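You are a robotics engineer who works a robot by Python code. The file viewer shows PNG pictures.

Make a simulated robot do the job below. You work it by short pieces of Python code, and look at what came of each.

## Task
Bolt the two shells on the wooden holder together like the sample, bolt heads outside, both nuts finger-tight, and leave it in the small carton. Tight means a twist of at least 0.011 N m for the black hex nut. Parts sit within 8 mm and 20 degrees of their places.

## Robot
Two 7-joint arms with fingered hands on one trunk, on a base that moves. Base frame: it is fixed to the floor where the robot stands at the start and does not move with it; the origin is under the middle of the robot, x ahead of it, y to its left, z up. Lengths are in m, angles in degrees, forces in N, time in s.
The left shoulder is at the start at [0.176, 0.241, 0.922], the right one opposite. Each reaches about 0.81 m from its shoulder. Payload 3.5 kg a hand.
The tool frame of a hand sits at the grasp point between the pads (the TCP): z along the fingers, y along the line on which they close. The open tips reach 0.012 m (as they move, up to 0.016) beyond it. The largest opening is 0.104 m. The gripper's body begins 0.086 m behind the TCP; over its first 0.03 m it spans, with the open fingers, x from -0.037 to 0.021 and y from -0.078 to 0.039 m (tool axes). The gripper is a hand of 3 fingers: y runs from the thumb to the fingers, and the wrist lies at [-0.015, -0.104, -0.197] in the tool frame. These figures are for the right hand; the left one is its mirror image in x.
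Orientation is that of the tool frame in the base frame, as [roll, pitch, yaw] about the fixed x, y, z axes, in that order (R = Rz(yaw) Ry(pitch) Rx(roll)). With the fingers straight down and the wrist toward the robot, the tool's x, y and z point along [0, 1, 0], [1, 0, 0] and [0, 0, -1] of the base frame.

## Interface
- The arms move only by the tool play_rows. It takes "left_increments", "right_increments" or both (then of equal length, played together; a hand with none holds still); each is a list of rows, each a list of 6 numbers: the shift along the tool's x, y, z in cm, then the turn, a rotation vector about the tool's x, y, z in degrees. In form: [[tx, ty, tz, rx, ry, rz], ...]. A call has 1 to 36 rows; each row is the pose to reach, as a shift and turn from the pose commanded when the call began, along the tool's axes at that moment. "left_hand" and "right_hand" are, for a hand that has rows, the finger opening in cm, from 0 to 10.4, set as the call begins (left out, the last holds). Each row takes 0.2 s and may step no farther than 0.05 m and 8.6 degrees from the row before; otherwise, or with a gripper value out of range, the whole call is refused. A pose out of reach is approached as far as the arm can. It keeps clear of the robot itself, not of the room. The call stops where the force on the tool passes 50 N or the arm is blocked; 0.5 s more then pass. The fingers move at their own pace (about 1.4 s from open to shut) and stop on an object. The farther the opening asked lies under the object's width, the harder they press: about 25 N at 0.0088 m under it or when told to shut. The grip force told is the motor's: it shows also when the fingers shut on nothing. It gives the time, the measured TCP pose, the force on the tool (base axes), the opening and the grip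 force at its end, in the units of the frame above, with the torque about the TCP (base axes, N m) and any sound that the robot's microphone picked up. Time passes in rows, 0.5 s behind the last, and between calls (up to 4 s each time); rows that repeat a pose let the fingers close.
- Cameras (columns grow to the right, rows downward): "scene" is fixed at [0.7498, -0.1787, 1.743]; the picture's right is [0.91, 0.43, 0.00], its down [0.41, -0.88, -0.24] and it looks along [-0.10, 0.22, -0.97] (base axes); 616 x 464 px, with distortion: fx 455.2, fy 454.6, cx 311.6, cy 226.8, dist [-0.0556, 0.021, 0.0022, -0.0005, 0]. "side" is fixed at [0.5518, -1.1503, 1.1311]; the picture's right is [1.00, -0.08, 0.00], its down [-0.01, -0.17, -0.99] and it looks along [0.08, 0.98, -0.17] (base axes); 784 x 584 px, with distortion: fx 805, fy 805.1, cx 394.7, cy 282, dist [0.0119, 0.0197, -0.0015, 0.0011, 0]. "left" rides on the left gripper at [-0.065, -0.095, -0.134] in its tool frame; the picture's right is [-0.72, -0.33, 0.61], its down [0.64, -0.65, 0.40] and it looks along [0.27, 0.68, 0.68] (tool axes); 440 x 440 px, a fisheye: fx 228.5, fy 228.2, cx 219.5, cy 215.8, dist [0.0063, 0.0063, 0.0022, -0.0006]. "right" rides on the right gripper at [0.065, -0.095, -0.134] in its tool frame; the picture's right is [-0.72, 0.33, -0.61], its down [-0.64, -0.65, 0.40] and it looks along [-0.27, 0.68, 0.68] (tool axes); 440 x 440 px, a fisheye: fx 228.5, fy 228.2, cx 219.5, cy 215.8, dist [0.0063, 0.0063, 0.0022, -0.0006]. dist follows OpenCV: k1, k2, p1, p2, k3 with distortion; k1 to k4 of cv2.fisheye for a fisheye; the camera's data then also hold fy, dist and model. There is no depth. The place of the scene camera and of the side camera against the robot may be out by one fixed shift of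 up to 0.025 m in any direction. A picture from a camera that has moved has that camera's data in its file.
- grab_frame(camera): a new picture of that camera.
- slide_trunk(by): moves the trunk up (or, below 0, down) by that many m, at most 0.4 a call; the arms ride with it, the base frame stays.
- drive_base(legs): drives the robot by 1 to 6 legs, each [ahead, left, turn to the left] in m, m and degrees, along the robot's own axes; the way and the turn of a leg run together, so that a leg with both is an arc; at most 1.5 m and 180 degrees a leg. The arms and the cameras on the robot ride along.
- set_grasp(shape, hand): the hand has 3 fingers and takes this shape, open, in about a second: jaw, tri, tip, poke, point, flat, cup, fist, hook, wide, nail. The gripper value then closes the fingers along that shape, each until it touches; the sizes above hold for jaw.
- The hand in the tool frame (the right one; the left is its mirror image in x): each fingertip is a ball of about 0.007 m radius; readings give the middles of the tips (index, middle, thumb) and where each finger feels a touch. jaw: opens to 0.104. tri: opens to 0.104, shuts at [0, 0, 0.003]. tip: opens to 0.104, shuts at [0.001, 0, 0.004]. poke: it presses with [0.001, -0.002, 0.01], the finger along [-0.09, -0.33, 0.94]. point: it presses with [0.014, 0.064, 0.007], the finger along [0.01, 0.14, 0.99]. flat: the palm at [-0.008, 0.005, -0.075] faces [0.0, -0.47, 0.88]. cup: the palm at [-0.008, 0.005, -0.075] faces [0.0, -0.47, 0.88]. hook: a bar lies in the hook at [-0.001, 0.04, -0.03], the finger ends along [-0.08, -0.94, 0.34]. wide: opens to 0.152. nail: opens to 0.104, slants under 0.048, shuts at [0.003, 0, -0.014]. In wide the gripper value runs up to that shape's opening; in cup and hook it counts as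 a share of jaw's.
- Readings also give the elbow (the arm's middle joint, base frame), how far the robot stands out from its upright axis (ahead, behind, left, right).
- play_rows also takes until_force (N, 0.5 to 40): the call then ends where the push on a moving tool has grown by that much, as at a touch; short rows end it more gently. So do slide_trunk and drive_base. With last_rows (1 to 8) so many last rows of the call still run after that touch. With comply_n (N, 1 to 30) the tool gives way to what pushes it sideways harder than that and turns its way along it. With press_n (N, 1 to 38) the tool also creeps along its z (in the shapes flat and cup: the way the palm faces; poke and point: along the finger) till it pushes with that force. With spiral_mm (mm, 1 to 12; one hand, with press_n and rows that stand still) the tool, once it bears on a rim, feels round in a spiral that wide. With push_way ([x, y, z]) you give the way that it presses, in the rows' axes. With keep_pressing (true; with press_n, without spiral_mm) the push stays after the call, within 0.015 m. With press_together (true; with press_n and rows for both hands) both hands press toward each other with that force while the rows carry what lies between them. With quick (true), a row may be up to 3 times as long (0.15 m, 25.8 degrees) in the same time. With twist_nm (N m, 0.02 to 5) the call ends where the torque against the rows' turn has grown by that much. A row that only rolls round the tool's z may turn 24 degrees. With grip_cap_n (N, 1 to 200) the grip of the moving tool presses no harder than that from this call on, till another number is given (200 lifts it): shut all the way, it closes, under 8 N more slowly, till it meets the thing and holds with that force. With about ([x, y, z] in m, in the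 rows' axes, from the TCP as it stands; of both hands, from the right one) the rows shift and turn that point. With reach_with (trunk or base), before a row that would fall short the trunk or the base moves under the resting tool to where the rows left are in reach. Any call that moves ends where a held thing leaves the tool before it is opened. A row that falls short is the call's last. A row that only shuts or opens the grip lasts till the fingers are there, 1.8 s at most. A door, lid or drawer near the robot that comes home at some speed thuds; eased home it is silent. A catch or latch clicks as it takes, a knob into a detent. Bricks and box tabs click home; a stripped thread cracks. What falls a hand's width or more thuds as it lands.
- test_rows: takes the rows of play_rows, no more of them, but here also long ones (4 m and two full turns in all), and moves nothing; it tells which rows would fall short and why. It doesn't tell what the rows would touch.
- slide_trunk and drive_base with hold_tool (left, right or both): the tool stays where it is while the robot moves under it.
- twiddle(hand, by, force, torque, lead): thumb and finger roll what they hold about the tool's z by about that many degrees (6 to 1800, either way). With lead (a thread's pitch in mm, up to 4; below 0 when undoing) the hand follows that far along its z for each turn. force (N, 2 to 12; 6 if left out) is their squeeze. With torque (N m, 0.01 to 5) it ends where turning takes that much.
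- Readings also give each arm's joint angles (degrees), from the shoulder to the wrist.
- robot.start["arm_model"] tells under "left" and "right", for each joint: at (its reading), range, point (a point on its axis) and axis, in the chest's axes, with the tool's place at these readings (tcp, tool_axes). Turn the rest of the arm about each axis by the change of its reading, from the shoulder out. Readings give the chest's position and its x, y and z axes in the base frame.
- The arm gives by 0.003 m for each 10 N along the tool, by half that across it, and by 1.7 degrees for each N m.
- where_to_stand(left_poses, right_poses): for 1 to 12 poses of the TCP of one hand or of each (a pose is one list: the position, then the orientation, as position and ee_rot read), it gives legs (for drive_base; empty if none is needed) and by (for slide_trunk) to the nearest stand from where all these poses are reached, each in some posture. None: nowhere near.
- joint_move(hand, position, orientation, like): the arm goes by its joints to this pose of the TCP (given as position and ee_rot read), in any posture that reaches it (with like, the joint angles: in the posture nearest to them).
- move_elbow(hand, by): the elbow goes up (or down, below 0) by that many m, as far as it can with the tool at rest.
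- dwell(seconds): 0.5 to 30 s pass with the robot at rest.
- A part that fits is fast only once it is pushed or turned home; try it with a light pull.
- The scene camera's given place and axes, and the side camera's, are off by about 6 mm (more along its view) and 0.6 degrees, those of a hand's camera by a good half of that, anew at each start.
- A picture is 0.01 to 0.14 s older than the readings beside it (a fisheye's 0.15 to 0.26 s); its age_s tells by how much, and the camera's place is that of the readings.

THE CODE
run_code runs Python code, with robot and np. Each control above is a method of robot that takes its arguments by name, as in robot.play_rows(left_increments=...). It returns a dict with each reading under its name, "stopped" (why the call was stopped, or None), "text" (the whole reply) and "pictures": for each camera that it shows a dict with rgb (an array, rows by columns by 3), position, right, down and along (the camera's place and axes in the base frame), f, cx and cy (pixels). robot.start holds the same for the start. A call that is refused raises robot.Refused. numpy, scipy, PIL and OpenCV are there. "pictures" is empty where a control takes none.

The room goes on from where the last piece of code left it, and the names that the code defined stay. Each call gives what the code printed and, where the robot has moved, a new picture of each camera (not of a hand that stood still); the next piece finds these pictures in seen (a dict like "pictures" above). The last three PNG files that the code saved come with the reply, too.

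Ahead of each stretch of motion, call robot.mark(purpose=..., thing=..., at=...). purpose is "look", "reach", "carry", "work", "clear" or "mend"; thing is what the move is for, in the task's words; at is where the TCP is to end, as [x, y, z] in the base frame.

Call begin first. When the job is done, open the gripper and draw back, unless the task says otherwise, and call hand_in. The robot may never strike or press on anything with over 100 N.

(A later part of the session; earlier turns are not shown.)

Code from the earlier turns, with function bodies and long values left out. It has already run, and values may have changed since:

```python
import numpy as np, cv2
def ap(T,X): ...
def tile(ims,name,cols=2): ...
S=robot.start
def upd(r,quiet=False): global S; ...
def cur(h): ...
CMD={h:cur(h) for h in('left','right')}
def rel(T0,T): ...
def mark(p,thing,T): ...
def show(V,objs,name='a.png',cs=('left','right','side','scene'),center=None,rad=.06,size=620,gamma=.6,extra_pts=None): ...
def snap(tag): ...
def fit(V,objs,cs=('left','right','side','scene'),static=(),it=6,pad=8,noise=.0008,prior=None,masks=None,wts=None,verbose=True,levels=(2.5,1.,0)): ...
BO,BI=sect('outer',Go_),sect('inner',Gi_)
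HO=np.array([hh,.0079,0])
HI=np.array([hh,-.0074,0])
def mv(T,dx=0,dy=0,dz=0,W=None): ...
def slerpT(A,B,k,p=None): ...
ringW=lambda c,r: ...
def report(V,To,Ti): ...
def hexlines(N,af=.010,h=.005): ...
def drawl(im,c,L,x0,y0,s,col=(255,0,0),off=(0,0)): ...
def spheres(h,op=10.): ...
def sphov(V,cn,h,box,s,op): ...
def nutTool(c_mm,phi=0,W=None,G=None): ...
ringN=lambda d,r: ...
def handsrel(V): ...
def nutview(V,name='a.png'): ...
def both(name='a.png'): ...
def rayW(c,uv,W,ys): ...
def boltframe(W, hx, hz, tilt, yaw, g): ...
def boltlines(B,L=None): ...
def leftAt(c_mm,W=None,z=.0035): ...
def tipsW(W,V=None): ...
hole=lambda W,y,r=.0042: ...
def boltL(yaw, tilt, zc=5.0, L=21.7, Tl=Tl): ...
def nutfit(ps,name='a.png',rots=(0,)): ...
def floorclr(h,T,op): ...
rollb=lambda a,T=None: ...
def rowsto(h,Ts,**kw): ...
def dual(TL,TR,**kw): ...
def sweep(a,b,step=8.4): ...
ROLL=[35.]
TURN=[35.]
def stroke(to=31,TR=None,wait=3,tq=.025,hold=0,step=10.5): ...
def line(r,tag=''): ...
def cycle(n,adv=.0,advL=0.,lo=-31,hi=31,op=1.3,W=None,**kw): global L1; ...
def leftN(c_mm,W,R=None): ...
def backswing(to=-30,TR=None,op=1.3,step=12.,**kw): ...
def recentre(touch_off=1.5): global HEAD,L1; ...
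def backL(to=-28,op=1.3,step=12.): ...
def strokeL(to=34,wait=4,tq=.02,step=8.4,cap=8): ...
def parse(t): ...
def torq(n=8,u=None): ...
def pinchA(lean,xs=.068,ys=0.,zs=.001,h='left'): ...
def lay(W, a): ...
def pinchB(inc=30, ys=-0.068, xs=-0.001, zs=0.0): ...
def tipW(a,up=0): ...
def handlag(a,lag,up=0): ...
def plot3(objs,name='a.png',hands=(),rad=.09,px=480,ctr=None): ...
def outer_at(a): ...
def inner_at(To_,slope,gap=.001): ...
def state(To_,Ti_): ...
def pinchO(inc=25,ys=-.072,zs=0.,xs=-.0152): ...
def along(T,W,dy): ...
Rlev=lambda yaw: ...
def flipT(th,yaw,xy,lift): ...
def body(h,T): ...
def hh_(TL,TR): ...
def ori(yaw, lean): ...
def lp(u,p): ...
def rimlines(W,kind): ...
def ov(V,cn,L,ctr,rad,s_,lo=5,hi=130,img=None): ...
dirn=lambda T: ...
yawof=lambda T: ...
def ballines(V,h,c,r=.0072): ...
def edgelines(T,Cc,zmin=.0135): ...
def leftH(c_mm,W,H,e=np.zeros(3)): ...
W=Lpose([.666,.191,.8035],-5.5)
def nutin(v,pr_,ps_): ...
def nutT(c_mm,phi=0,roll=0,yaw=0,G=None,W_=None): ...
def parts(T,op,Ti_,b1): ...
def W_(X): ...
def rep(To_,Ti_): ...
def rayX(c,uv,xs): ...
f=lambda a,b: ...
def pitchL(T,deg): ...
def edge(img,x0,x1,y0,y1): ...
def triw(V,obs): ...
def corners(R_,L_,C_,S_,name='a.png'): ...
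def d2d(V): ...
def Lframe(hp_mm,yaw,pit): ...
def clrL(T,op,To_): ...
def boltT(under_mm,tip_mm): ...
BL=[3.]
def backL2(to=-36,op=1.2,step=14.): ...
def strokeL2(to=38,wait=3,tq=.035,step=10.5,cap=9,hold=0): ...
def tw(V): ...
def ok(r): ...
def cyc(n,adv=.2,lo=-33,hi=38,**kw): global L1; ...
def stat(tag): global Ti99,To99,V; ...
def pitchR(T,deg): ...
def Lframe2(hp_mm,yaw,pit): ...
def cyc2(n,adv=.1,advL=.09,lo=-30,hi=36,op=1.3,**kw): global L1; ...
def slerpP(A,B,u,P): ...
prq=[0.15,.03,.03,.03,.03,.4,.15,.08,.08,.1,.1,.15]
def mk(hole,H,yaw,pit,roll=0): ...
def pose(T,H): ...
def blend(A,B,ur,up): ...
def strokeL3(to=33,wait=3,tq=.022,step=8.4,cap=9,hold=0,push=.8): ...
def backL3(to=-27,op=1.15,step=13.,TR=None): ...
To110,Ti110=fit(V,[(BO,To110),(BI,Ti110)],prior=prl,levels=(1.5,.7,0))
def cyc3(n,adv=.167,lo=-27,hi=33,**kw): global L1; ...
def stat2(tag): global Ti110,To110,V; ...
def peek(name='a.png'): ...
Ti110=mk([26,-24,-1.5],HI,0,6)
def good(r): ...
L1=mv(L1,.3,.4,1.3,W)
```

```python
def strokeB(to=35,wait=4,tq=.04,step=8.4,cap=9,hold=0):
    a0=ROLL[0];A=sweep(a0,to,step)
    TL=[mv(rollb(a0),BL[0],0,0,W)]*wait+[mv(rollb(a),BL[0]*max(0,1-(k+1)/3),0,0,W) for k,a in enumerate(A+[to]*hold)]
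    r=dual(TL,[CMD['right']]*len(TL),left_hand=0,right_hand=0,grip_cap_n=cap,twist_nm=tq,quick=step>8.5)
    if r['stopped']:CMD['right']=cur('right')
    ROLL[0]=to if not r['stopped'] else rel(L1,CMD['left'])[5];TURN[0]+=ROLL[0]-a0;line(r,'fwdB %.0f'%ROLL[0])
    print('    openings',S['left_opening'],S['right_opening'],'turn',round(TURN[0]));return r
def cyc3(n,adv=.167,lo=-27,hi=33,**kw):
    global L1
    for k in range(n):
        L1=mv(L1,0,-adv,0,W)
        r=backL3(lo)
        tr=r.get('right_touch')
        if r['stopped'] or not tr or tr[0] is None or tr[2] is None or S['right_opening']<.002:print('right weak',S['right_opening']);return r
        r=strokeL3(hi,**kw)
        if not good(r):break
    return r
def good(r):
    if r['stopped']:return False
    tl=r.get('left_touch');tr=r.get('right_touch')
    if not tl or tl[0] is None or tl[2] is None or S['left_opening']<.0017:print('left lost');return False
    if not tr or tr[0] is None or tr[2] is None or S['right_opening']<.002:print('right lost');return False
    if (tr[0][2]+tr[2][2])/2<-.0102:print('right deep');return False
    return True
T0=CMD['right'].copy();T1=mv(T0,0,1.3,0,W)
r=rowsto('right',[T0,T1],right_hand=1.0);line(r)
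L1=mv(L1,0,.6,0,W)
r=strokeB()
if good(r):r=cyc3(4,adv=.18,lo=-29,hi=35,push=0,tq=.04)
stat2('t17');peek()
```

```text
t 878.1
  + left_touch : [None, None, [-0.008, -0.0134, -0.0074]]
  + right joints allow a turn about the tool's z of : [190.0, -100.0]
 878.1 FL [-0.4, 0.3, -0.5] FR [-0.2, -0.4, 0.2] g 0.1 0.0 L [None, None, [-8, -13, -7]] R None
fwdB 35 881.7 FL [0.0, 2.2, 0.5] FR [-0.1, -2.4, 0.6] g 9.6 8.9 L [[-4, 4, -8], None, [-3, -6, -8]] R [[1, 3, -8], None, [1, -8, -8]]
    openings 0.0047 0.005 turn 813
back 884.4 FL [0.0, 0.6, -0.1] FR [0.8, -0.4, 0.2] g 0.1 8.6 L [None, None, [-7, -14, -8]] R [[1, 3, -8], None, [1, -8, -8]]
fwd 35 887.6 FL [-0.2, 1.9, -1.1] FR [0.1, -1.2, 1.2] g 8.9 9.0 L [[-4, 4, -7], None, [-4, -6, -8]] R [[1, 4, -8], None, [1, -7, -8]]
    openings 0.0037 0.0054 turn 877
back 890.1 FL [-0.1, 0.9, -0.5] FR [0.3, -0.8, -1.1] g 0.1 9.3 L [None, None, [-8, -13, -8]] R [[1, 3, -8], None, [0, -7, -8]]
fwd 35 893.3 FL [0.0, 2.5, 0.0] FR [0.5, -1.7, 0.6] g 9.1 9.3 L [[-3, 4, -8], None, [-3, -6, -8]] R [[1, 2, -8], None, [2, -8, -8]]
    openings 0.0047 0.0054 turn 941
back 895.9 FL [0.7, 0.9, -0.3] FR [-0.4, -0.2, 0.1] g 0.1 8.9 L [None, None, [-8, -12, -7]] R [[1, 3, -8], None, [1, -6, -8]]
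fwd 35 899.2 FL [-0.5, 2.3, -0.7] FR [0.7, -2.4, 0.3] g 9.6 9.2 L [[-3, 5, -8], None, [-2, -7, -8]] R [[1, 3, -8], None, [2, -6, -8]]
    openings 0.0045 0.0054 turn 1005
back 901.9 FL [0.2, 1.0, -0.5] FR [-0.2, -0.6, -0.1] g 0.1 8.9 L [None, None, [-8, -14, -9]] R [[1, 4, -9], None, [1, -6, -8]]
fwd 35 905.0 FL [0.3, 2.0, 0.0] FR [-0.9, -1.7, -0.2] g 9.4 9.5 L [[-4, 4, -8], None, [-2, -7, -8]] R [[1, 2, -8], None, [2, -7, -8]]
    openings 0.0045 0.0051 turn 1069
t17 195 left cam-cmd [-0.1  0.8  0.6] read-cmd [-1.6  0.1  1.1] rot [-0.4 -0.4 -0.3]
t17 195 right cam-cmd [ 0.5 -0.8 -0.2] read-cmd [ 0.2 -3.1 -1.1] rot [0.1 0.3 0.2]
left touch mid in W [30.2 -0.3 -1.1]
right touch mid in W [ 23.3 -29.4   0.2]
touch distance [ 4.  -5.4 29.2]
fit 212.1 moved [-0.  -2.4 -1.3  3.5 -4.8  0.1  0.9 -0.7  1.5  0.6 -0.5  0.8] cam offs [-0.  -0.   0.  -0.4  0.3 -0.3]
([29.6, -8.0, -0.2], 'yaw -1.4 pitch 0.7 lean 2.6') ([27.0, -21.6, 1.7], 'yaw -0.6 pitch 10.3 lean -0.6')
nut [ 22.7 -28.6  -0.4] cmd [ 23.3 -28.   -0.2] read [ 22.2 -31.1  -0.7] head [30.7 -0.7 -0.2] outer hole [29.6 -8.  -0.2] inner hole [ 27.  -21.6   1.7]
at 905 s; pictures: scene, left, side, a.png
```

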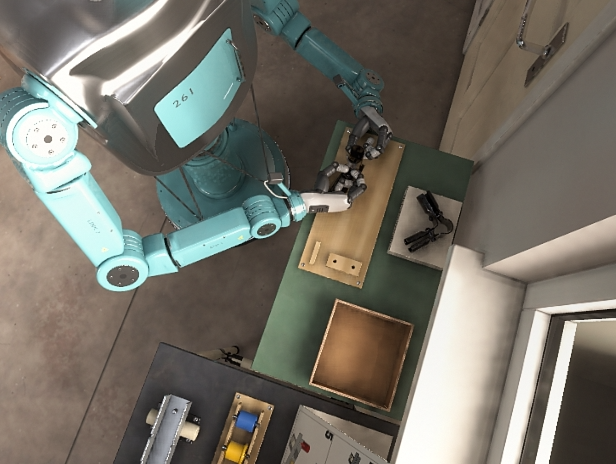

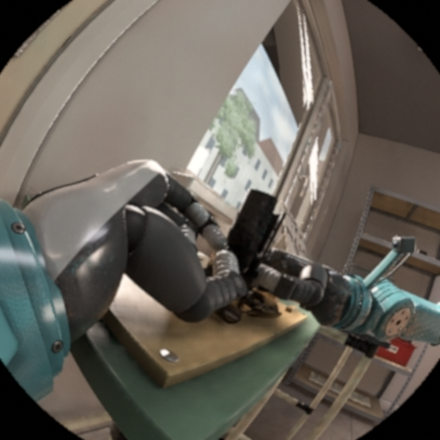

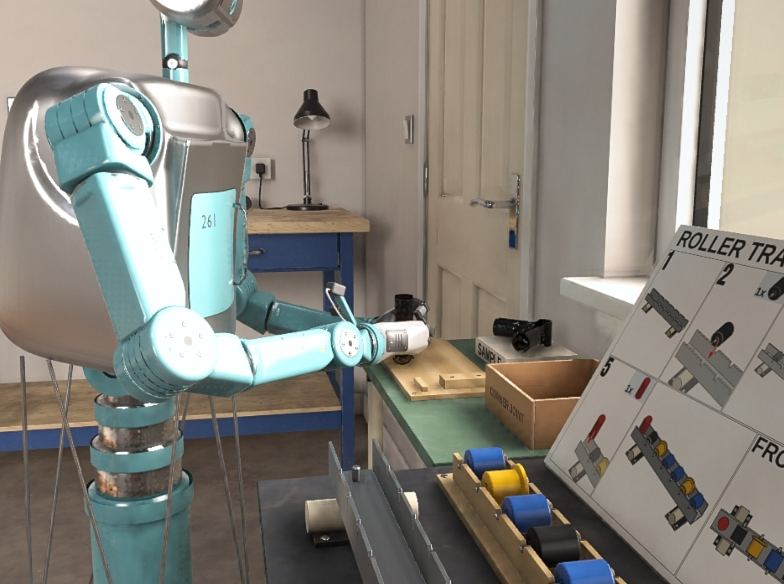

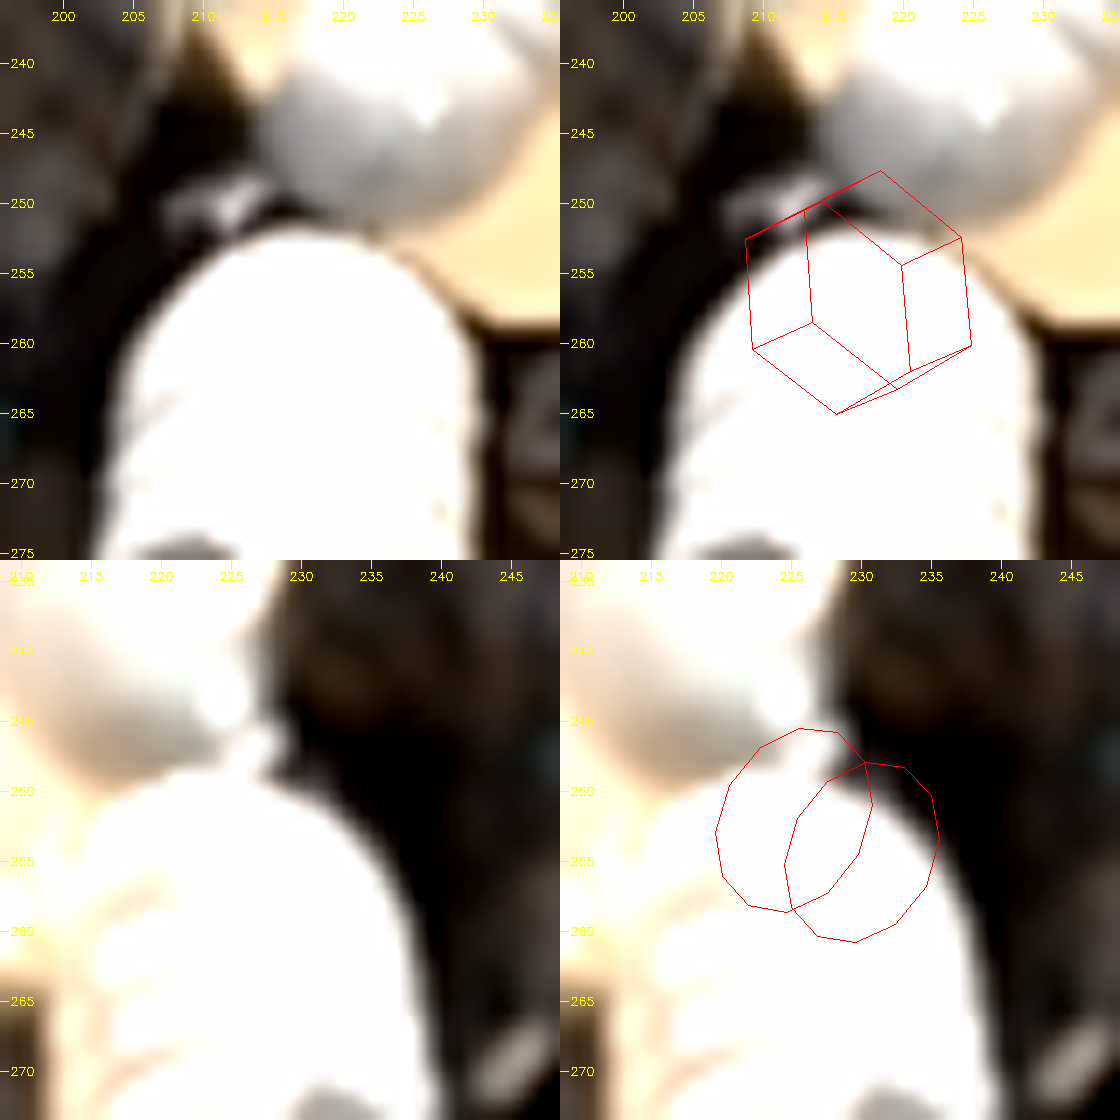

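```python
r=cyc3(8,adv=.17,lo=-29,hi=35,push=0,tq=.04)
stat2('t25');peek()
```

```text
back 907.7 FL [0.5, -0.1, 0.2] FR [-0.2, -0.3, -0.6] g 0.1 9.0 L [None, None, [-8, -13, -8]] R [[3, 3, -7], None, [3, -7, -8]]
fwd 35 911.0 FL [-1.0, 3.0, 0.5] FR [0.2, -3.0, 1.2] g 9.0 9.2 L [[-2, 3, -9], None, [-3, -6, -9]] R [[5, 3, -9], None, [4, -7, -9]]
    openings 0.005 0.0042 turn 1133
back 913.5 FL [-0.8, 1.3, -0.8] FR [1.7, -1.3, 0.3] g 0.1 9.3 L [None, None, [-8, -12, -10]] R [[4, 4, -9], None, [3, -6, -8]]
fwd 35 916.8 FL [-0.4, 3.0, 1.2] FR [1.0, -3.7, -0.8] g 9.1 8.5 L [[-4, 4, -8], None, [-3, -8, -8]] R [[4, 4, -7], None, [3, -6, -8]]
    openings 0.0037 0.0051 turn 1197
back 919.5 FL [-0.5, 0.2, -1.5] FR [0.9, 0.9, -0.4] g 0.0 3.4 L [None, None, [-8, -16, -9]] R [[6, 4, -6], None, [8, -6, -8]]
fwd 35 922.8 FL [0.4, 2.0, 0.0] FR [-0.6, -2.4, -0.7] g 8.6 4.1 L [[-6, 2, -9], None, [-5, -7, -9]] R [[6, 3, -7], None, [10, -6, -8]]
    openings 0.0038 0.0023 turn 1261
back 925.3 FL [0.8, -0.9, -0.7] FR [0.1, 0.1, 0.2] g 0.0 3.6 L [None, None, [-7, -16, -8]] R [[6, 0, -11], None, None]
right weak 0.001
t25 196 left cam-cmd [ 0.6  0.7 -0.1] read-cmd [-0.5 -0.3  0.7] rot [ 0.1 -0.4 -0.2]
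t25 196 right cam-cmd [-0.6  0.   0.9] read-cmd [-0.6 -1.1 -0.5] rot [0.1 0.2 0.2]
no touch
fit 269.5 moved [ 0.6  3.2  2.2 -0.   6.4 -0.5  0.1  5.7  1.9 -0.6  4.4  2. ] cam offs [ 0.1 -0.1  0.5 -0.4 -0.1 -1.8]
([30.3, -5.0, -0.2], 'yaw -1.5 pitch 1.4 lean -4.7') ([27.5, -15.6, 2.9], 'yaw -1.1 pitch 8.1 lean -5.7')
nut [ 22.4 -28.1   0.7] cmd [ 23.3 -28.   -0.2] read [ 22.8 -29.1   0.2] head [31.8 -1.6 -1.1] outer hole [30.3 -5.  -0.2] inner hole [ 27.5 -15.6   2.9]
at 925 s; pictures: scene, right, left, side, a.png
```

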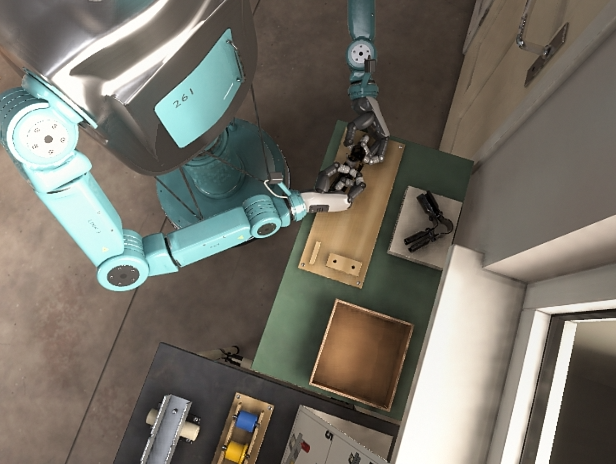

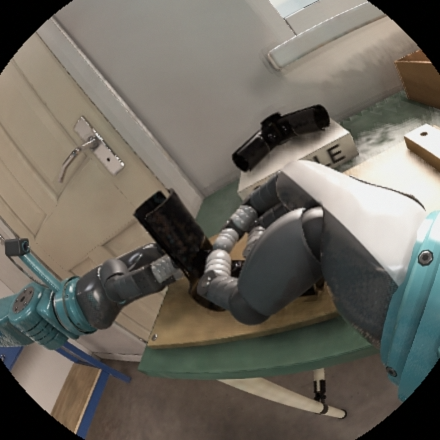

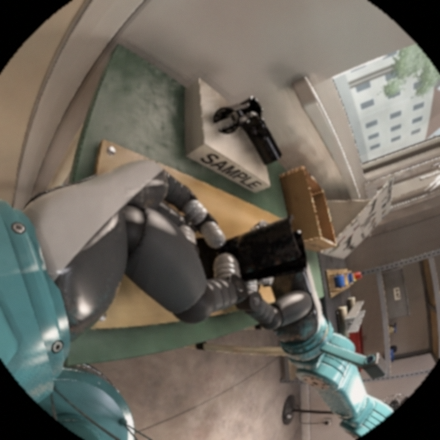

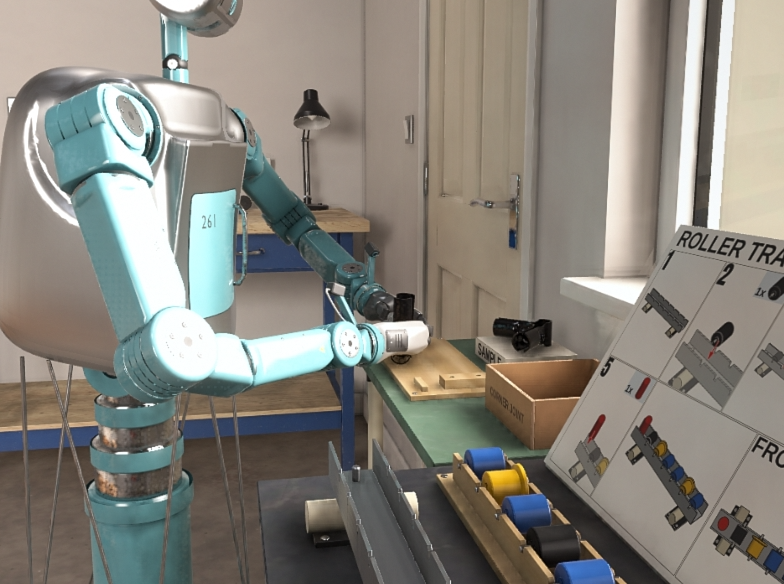

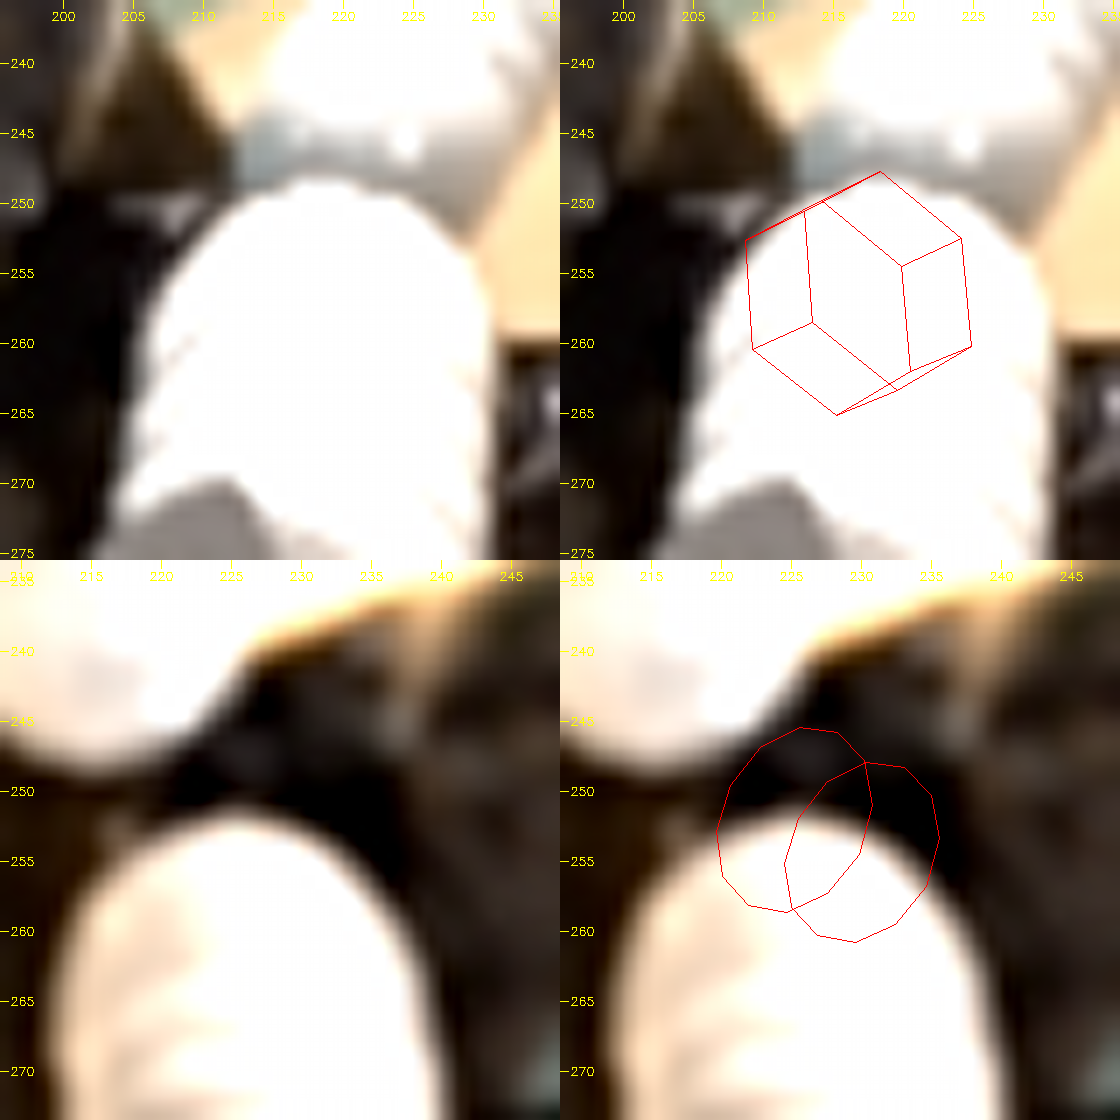

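```python
T0=CMD['right'].copy();T1=mv(T0,2.5,1.,0,W)
mark('mend','grip nut 2 anew',T1)
r=rowsto('right',[slerpT(T0,T1,u) for u in(0,.5,1)],right_hand=1.2);line(r)
V=snap('right open 3')
To110,Ti110=fit(V,[(BO,To110),(BI,Ti110)],prior=prq,levels=(1.5,.7,0));print(pose(To110,HO),pose(Ti110,HI));rep(To110,Ti110)
peek()
show(V,[ap(To110,BO),ap(Ti110,BI)],'b.png',center=ap(W,np.array([.04,-.015,0])),rad=.06)
```

```text
t 927.0
  + left_touch : [None, None, [-0.0083, -0.0149, -0.0082]]
  + right joints allow a turn about the tool's z of : [190.0, -110.0]
 927.0 FL [-0.5, 0.4, -1.2] FR [-0.8, 0.2, -0.8] g 0.0 0.1 L [None, None, [-8, -15, -8]] R None
right open 3 197 left cam-cmd [0.7 0.3 0.1] read-cmd [-0.4 -0.7  0.9] rot [ 0.3 -0.3 -0. ]
right open 3 197 right cam-cmd [ 0.3 -2.1  0.1] read-cmd [-0.  -1.8 -1.2] rot [0.1 0.3 0.1]
fit 205.9 moved [ 0.4 -0.9 -0.9 -1.4 -1.  -0.1  0.3 -4.6 -0.7 -0.3  1.5  0.8] cam offs [ 0.4  0.1  0.1 -0.7  0.  -1. ]
([30.6, -6.0, -1.3], 'yaw -3.1 pitch 1.5 lean -3.5') ([26.8, -20.1, 2.1], 'yaw -1.3 pitch 7.2 lean -7.4')
nut [ 24.9 -29.1  -0. ] cmd [ 25.8 -27.   -0.2] read [ 24.6 -28.8  -0.4] head [31.5 -1.6 -1.5] outer hole [30.6 -6.  -1.3] inner hole [ 26.8 -20.1   2.1]
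at 927 s; pictures: scene, right, side, a.png, b.png
```

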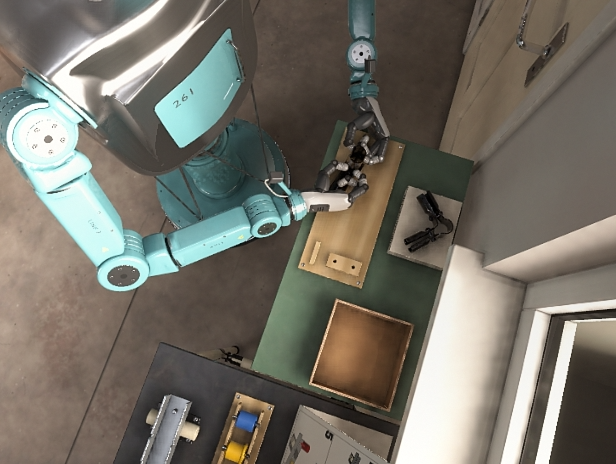

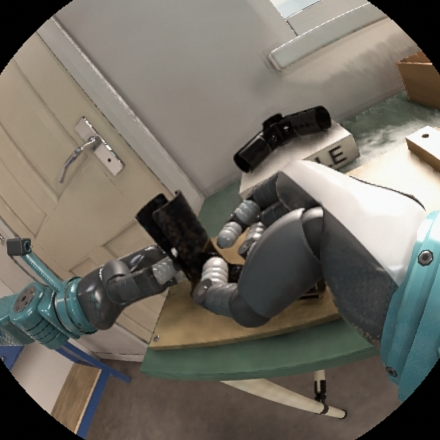

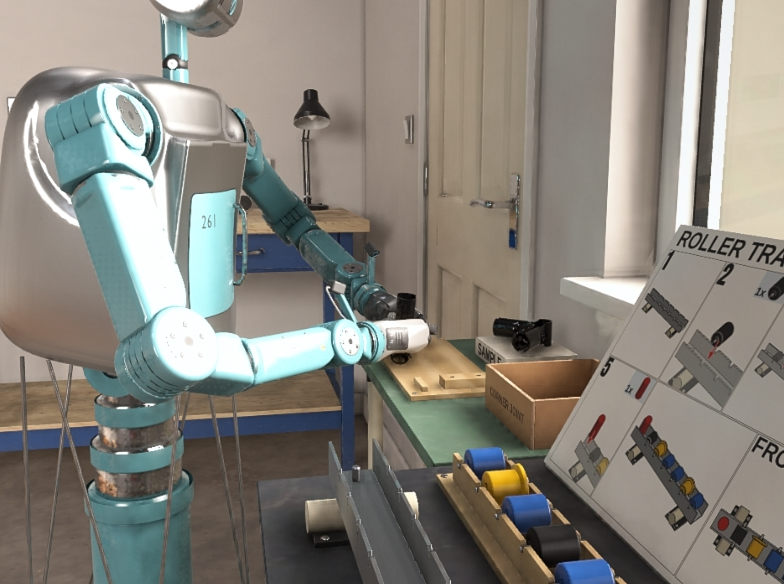

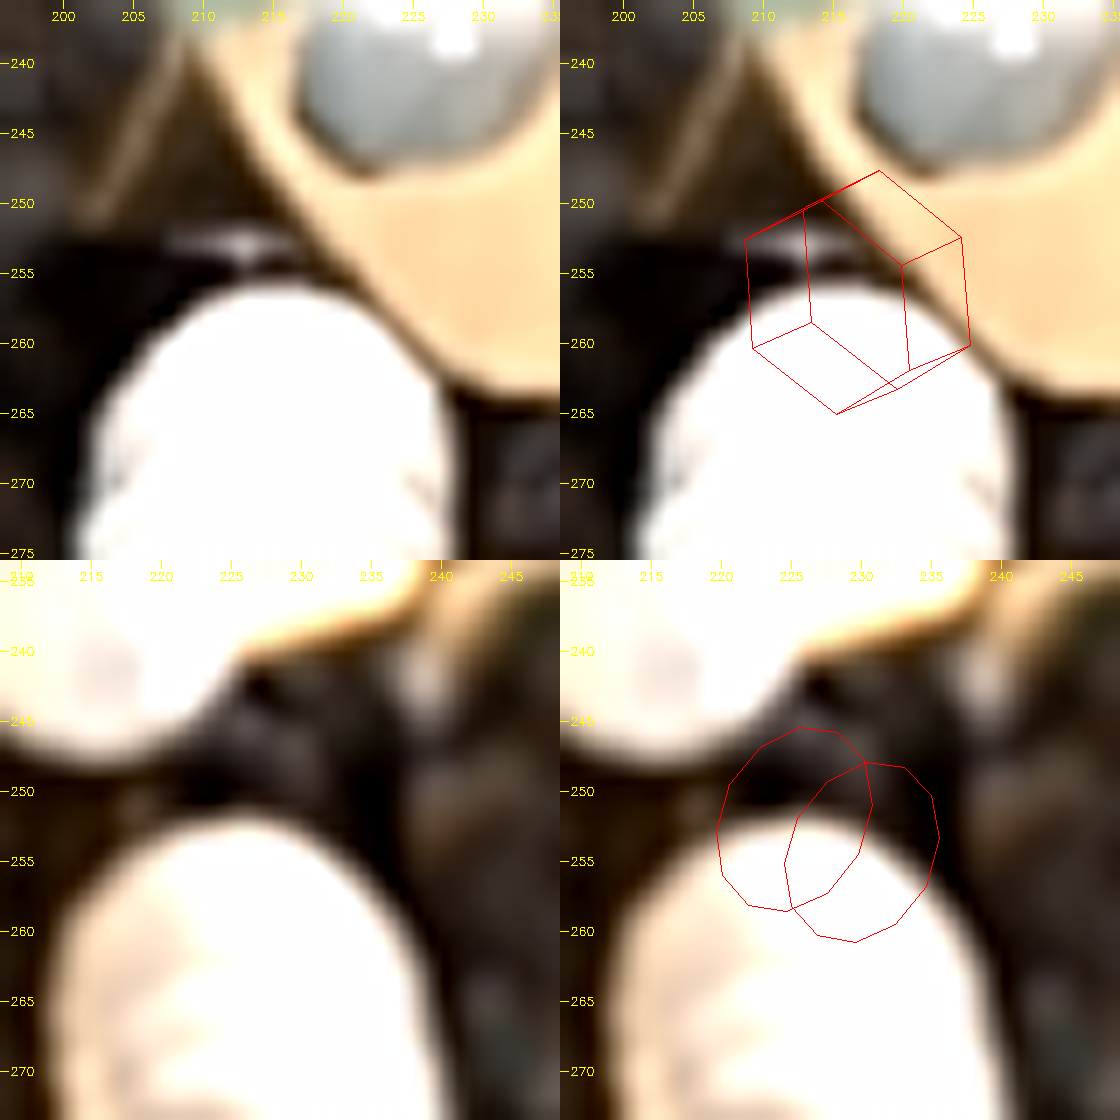

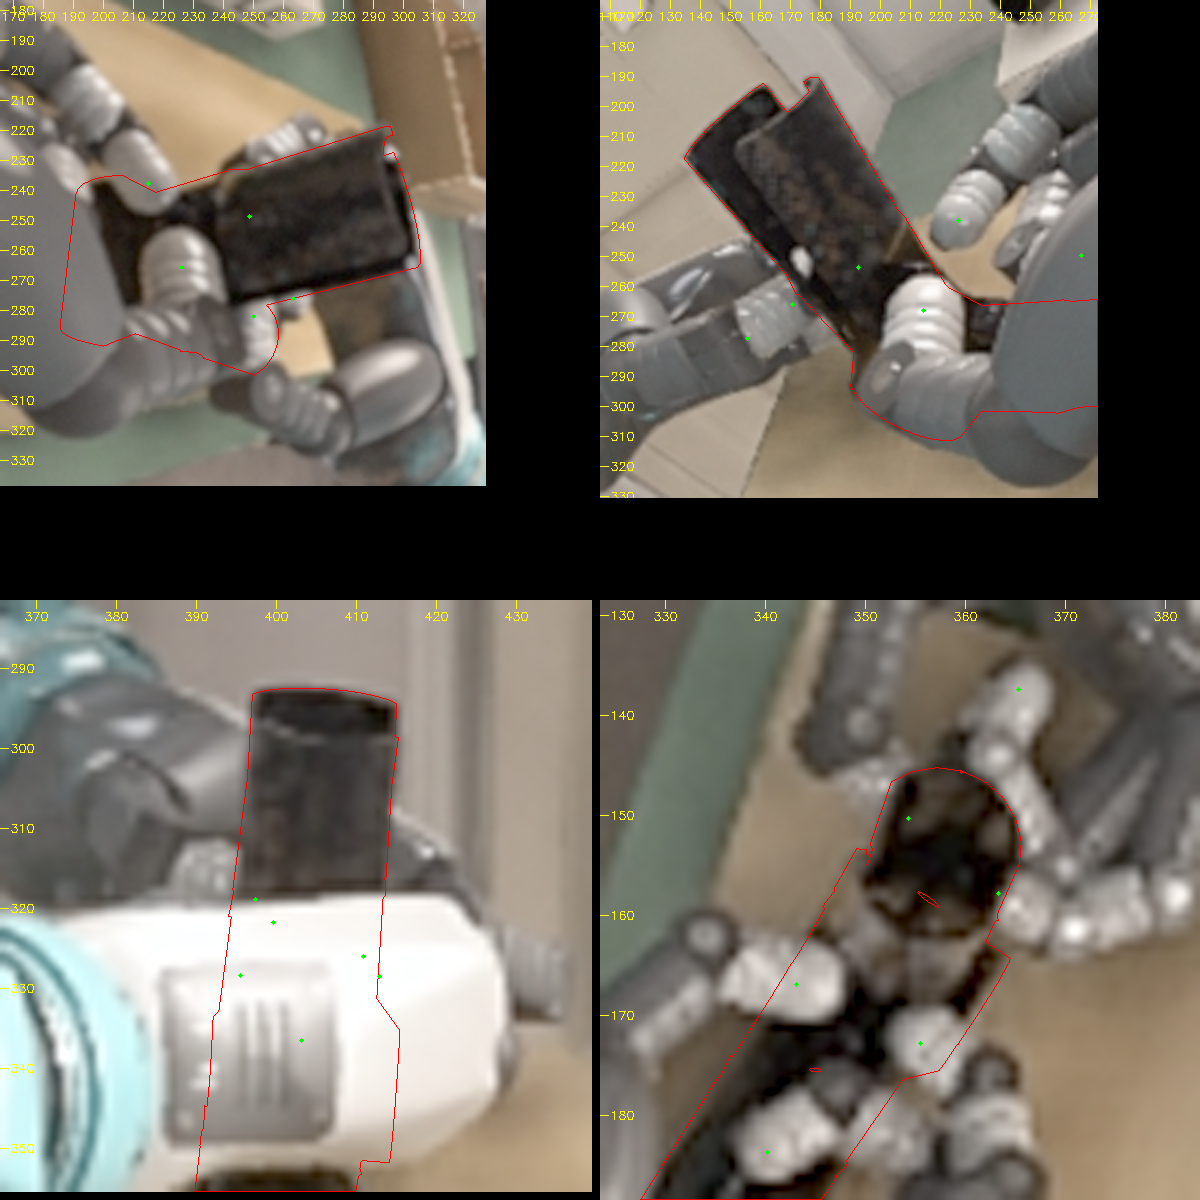

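```python
import inspect
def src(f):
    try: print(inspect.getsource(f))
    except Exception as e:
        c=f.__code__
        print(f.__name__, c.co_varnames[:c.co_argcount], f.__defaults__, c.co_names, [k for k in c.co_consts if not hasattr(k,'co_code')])
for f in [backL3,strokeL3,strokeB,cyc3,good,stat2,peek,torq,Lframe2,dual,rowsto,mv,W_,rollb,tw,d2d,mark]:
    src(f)
```

```text
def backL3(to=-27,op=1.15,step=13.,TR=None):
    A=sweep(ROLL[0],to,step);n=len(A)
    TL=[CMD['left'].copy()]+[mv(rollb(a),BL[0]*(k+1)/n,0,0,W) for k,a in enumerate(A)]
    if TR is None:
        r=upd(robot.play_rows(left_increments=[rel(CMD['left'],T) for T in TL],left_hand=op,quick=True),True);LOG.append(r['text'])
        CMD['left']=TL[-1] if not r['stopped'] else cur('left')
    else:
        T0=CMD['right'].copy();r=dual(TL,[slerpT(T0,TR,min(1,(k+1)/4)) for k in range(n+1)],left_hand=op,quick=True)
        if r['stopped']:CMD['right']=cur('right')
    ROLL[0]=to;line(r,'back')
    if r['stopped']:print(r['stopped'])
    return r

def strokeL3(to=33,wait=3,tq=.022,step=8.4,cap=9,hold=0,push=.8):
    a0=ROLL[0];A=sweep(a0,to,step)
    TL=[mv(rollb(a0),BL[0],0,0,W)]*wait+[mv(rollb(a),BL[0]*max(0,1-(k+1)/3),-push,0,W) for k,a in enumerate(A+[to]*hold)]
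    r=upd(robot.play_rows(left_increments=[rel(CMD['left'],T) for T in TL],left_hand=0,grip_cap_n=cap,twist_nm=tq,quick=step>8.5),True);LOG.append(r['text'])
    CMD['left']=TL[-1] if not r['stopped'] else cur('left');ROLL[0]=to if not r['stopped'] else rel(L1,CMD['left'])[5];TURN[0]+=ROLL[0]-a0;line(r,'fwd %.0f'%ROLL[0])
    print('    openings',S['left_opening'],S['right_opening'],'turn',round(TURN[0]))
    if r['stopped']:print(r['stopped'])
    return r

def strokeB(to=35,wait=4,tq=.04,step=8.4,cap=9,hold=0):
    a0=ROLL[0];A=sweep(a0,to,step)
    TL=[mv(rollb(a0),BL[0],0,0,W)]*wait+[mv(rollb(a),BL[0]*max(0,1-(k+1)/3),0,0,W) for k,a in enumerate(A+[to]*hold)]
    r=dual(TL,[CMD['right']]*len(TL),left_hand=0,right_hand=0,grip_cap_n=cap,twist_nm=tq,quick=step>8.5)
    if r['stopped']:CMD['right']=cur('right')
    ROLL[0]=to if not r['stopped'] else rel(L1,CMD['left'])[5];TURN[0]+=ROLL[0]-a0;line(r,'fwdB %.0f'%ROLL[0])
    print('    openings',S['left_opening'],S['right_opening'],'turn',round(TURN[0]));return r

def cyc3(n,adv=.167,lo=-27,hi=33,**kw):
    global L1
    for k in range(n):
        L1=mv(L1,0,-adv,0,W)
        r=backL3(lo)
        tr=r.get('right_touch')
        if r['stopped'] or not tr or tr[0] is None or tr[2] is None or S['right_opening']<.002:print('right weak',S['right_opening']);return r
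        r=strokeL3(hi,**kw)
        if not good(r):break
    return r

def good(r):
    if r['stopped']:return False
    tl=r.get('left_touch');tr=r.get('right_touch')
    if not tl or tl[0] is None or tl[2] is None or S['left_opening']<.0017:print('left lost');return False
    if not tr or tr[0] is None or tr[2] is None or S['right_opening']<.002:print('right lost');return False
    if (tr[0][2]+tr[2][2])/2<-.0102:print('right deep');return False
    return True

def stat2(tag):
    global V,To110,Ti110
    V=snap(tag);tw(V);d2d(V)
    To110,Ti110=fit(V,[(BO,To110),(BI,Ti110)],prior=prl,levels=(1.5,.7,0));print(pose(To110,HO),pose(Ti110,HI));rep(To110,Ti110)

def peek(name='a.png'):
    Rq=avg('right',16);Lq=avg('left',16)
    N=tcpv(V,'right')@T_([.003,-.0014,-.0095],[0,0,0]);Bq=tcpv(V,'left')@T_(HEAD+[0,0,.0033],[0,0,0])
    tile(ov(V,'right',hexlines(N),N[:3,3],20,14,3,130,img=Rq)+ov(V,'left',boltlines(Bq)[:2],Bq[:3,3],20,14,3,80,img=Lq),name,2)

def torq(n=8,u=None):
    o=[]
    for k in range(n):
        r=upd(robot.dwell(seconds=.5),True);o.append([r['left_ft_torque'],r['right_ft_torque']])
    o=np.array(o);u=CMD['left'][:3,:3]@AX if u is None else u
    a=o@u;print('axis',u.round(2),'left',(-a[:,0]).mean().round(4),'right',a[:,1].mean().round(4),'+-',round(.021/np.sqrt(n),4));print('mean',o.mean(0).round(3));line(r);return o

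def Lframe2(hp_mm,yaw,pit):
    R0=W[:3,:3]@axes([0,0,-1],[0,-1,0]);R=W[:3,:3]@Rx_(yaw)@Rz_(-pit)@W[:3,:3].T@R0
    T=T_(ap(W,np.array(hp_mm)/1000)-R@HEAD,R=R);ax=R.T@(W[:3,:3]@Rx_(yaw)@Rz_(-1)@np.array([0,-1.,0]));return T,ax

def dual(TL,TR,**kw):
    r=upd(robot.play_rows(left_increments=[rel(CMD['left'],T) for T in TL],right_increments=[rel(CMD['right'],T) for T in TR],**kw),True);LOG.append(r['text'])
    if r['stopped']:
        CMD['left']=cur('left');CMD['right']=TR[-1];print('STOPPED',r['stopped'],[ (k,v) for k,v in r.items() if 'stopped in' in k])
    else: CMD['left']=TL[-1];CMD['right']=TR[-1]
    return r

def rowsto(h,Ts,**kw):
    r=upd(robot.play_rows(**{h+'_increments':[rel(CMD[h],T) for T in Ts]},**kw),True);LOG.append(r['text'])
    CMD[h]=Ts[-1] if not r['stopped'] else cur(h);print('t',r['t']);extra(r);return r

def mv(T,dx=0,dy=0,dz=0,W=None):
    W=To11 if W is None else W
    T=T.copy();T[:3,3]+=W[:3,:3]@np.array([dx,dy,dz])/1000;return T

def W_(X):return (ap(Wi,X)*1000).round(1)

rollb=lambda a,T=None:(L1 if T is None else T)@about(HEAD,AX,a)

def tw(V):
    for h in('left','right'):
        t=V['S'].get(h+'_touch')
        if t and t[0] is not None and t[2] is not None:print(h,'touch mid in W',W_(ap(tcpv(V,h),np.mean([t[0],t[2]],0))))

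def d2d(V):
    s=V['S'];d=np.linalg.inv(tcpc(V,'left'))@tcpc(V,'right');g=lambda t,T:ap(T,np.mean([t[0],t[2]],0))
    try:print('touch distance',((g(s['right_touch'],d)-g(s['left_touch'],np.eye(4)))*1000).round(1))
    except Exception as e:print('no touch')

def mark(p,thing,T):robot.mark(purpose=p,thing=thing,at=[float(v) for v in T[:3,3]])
at 927 s; pictures: none, as the robot has not moved
```

```python
stat2('resume');peek()
print(W_(CMD['right'][:3,3]),W_(CMD['left'][:3,3]),ROLL,TURN)
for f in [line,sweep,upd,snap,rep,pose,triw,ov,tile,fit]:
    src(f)
```

```text
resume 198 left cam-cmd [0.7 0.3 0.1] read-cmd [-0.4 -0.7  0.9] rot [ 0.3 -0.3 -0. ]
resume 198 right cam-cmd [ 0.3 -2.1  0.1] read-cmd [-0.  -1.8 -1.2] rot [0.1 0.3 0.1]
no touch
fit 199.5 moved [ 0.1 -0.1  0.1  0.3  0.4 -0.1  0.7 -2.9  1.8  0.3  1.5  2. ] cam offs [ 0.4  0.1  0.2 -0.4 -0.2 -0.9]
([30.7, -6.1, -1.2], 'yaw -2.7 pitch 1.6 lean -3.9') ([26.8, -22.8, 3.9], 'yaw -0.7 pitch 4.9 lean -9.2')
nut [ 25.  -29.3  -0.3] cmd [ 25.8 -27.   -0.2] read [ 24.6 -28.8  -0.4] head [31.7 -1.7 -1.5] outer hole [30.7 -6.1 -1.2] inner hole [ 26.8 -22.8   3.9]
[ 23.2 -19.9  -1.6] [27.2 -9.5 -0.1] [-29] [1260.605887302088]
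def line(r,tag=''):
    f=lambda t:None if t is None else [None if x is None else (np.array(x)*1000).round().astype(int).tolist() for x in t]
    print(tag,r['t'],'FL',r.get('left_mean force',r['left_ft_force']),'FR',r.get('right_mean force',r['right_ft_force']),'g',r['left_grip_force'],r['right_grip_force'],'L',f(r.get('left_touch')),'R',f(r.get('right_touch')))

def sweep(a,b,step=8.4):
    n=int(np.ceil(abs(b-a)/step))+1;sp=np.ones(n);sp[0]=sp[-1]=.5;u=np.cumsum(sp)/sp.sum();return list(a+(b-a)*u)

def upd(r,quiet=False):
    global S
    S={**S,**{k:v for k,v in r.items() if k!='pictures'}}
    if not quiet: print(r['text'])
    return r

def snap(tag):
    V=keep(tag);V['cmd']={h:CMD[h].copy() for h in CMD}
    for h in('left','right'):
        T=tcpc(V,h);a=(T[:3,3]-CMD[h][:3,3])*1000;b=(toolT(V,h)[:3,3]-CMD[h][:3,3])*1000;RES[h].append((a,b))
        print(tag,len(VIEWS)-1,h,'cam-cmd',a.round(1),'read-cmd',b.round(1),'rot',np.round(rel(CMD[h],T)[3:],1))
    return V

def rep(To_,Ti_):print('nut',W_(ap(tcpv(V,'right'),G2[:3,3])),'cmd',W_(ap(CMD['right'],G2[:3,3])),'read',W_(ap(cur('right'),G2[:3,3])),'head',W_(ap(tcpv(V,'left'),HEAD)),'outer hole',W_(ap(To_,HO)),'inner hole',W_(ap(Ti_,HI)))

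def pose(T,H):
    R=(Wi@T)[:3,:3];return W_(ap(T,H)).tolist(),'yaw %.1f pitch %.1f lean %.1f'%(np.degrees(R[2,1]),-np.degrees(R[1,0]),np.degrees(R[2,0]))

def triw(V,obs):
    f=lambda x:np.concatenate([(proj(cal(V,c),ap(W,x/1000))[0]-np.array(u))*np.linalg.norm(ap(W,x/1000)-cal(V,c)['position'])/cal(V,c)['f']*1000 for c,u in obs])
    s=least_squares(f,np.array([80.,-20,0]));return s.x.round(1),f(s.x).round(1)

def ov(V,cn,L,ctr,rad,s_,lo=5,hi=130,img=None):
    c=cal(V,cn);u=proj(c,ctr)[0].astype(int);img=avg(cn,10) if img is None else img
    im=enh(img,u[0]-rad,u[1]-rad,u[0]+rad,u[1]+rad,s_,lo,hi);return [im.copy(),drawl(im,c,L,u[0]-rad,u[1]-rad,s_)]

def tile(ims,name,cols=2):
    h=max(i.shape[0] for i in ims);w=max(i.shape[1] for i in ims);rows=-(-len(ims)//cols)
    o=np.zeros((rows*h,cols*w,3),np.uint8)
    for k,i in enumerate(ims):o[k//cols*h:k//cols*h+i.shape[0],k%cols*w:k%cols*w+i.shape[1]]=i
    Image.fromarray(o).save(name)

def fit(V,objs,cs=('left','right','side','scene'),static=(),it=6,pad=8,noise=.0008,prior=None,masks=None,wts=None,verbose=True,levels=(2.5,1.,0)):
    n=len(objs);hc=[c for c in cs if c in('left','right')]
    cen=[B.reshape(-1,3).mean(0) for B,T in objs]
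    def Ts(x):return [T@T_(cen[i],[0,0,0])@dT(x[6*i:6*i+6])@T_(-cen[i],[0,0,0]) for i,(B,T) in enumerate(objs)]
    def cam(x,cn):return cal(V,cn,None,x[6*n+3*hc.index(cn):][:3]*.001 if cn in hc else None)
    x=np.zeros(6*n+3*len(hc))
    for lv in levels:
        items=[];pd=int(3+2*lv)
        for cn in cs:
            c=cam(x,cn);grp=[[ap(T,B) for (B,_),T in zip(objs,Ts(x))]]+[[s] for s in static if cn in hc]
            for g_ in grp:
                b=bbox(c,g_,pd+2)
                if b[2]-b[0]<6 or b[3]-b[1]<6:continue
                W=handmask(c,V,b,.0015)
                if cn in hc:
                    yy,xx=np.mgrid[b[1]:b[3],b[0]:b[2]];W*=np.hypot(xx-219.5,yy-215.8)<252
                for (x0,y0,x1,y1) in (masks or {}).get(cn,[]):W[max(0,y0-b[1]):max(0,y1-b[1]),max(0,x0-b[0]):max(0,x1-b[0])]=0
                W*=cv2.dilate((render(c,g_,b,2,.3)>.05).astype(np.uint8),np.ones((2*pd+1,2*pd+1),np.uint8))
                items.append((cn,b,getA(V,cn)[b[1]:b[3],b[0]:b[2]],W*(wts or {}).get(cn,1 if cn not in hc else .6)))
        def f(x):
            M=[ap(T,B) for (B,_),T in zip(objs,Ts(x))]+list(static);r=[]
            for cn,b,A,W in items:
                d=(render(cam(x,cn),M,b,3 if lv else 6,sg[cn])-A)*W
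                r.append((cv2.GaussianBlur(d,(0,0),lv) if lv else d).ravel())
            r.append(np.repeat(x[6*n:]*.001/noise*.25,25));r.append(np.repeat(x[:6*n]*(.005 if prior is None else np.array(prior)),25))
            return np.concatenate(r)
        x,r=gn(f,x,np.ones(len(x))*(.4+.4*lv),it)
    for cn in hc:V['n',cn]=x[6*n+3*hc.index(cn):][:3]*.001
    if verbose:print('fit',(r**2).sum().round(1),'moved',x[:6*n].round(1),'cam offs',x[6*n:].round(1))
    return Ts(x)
at 927 s; pictures: a.png
```

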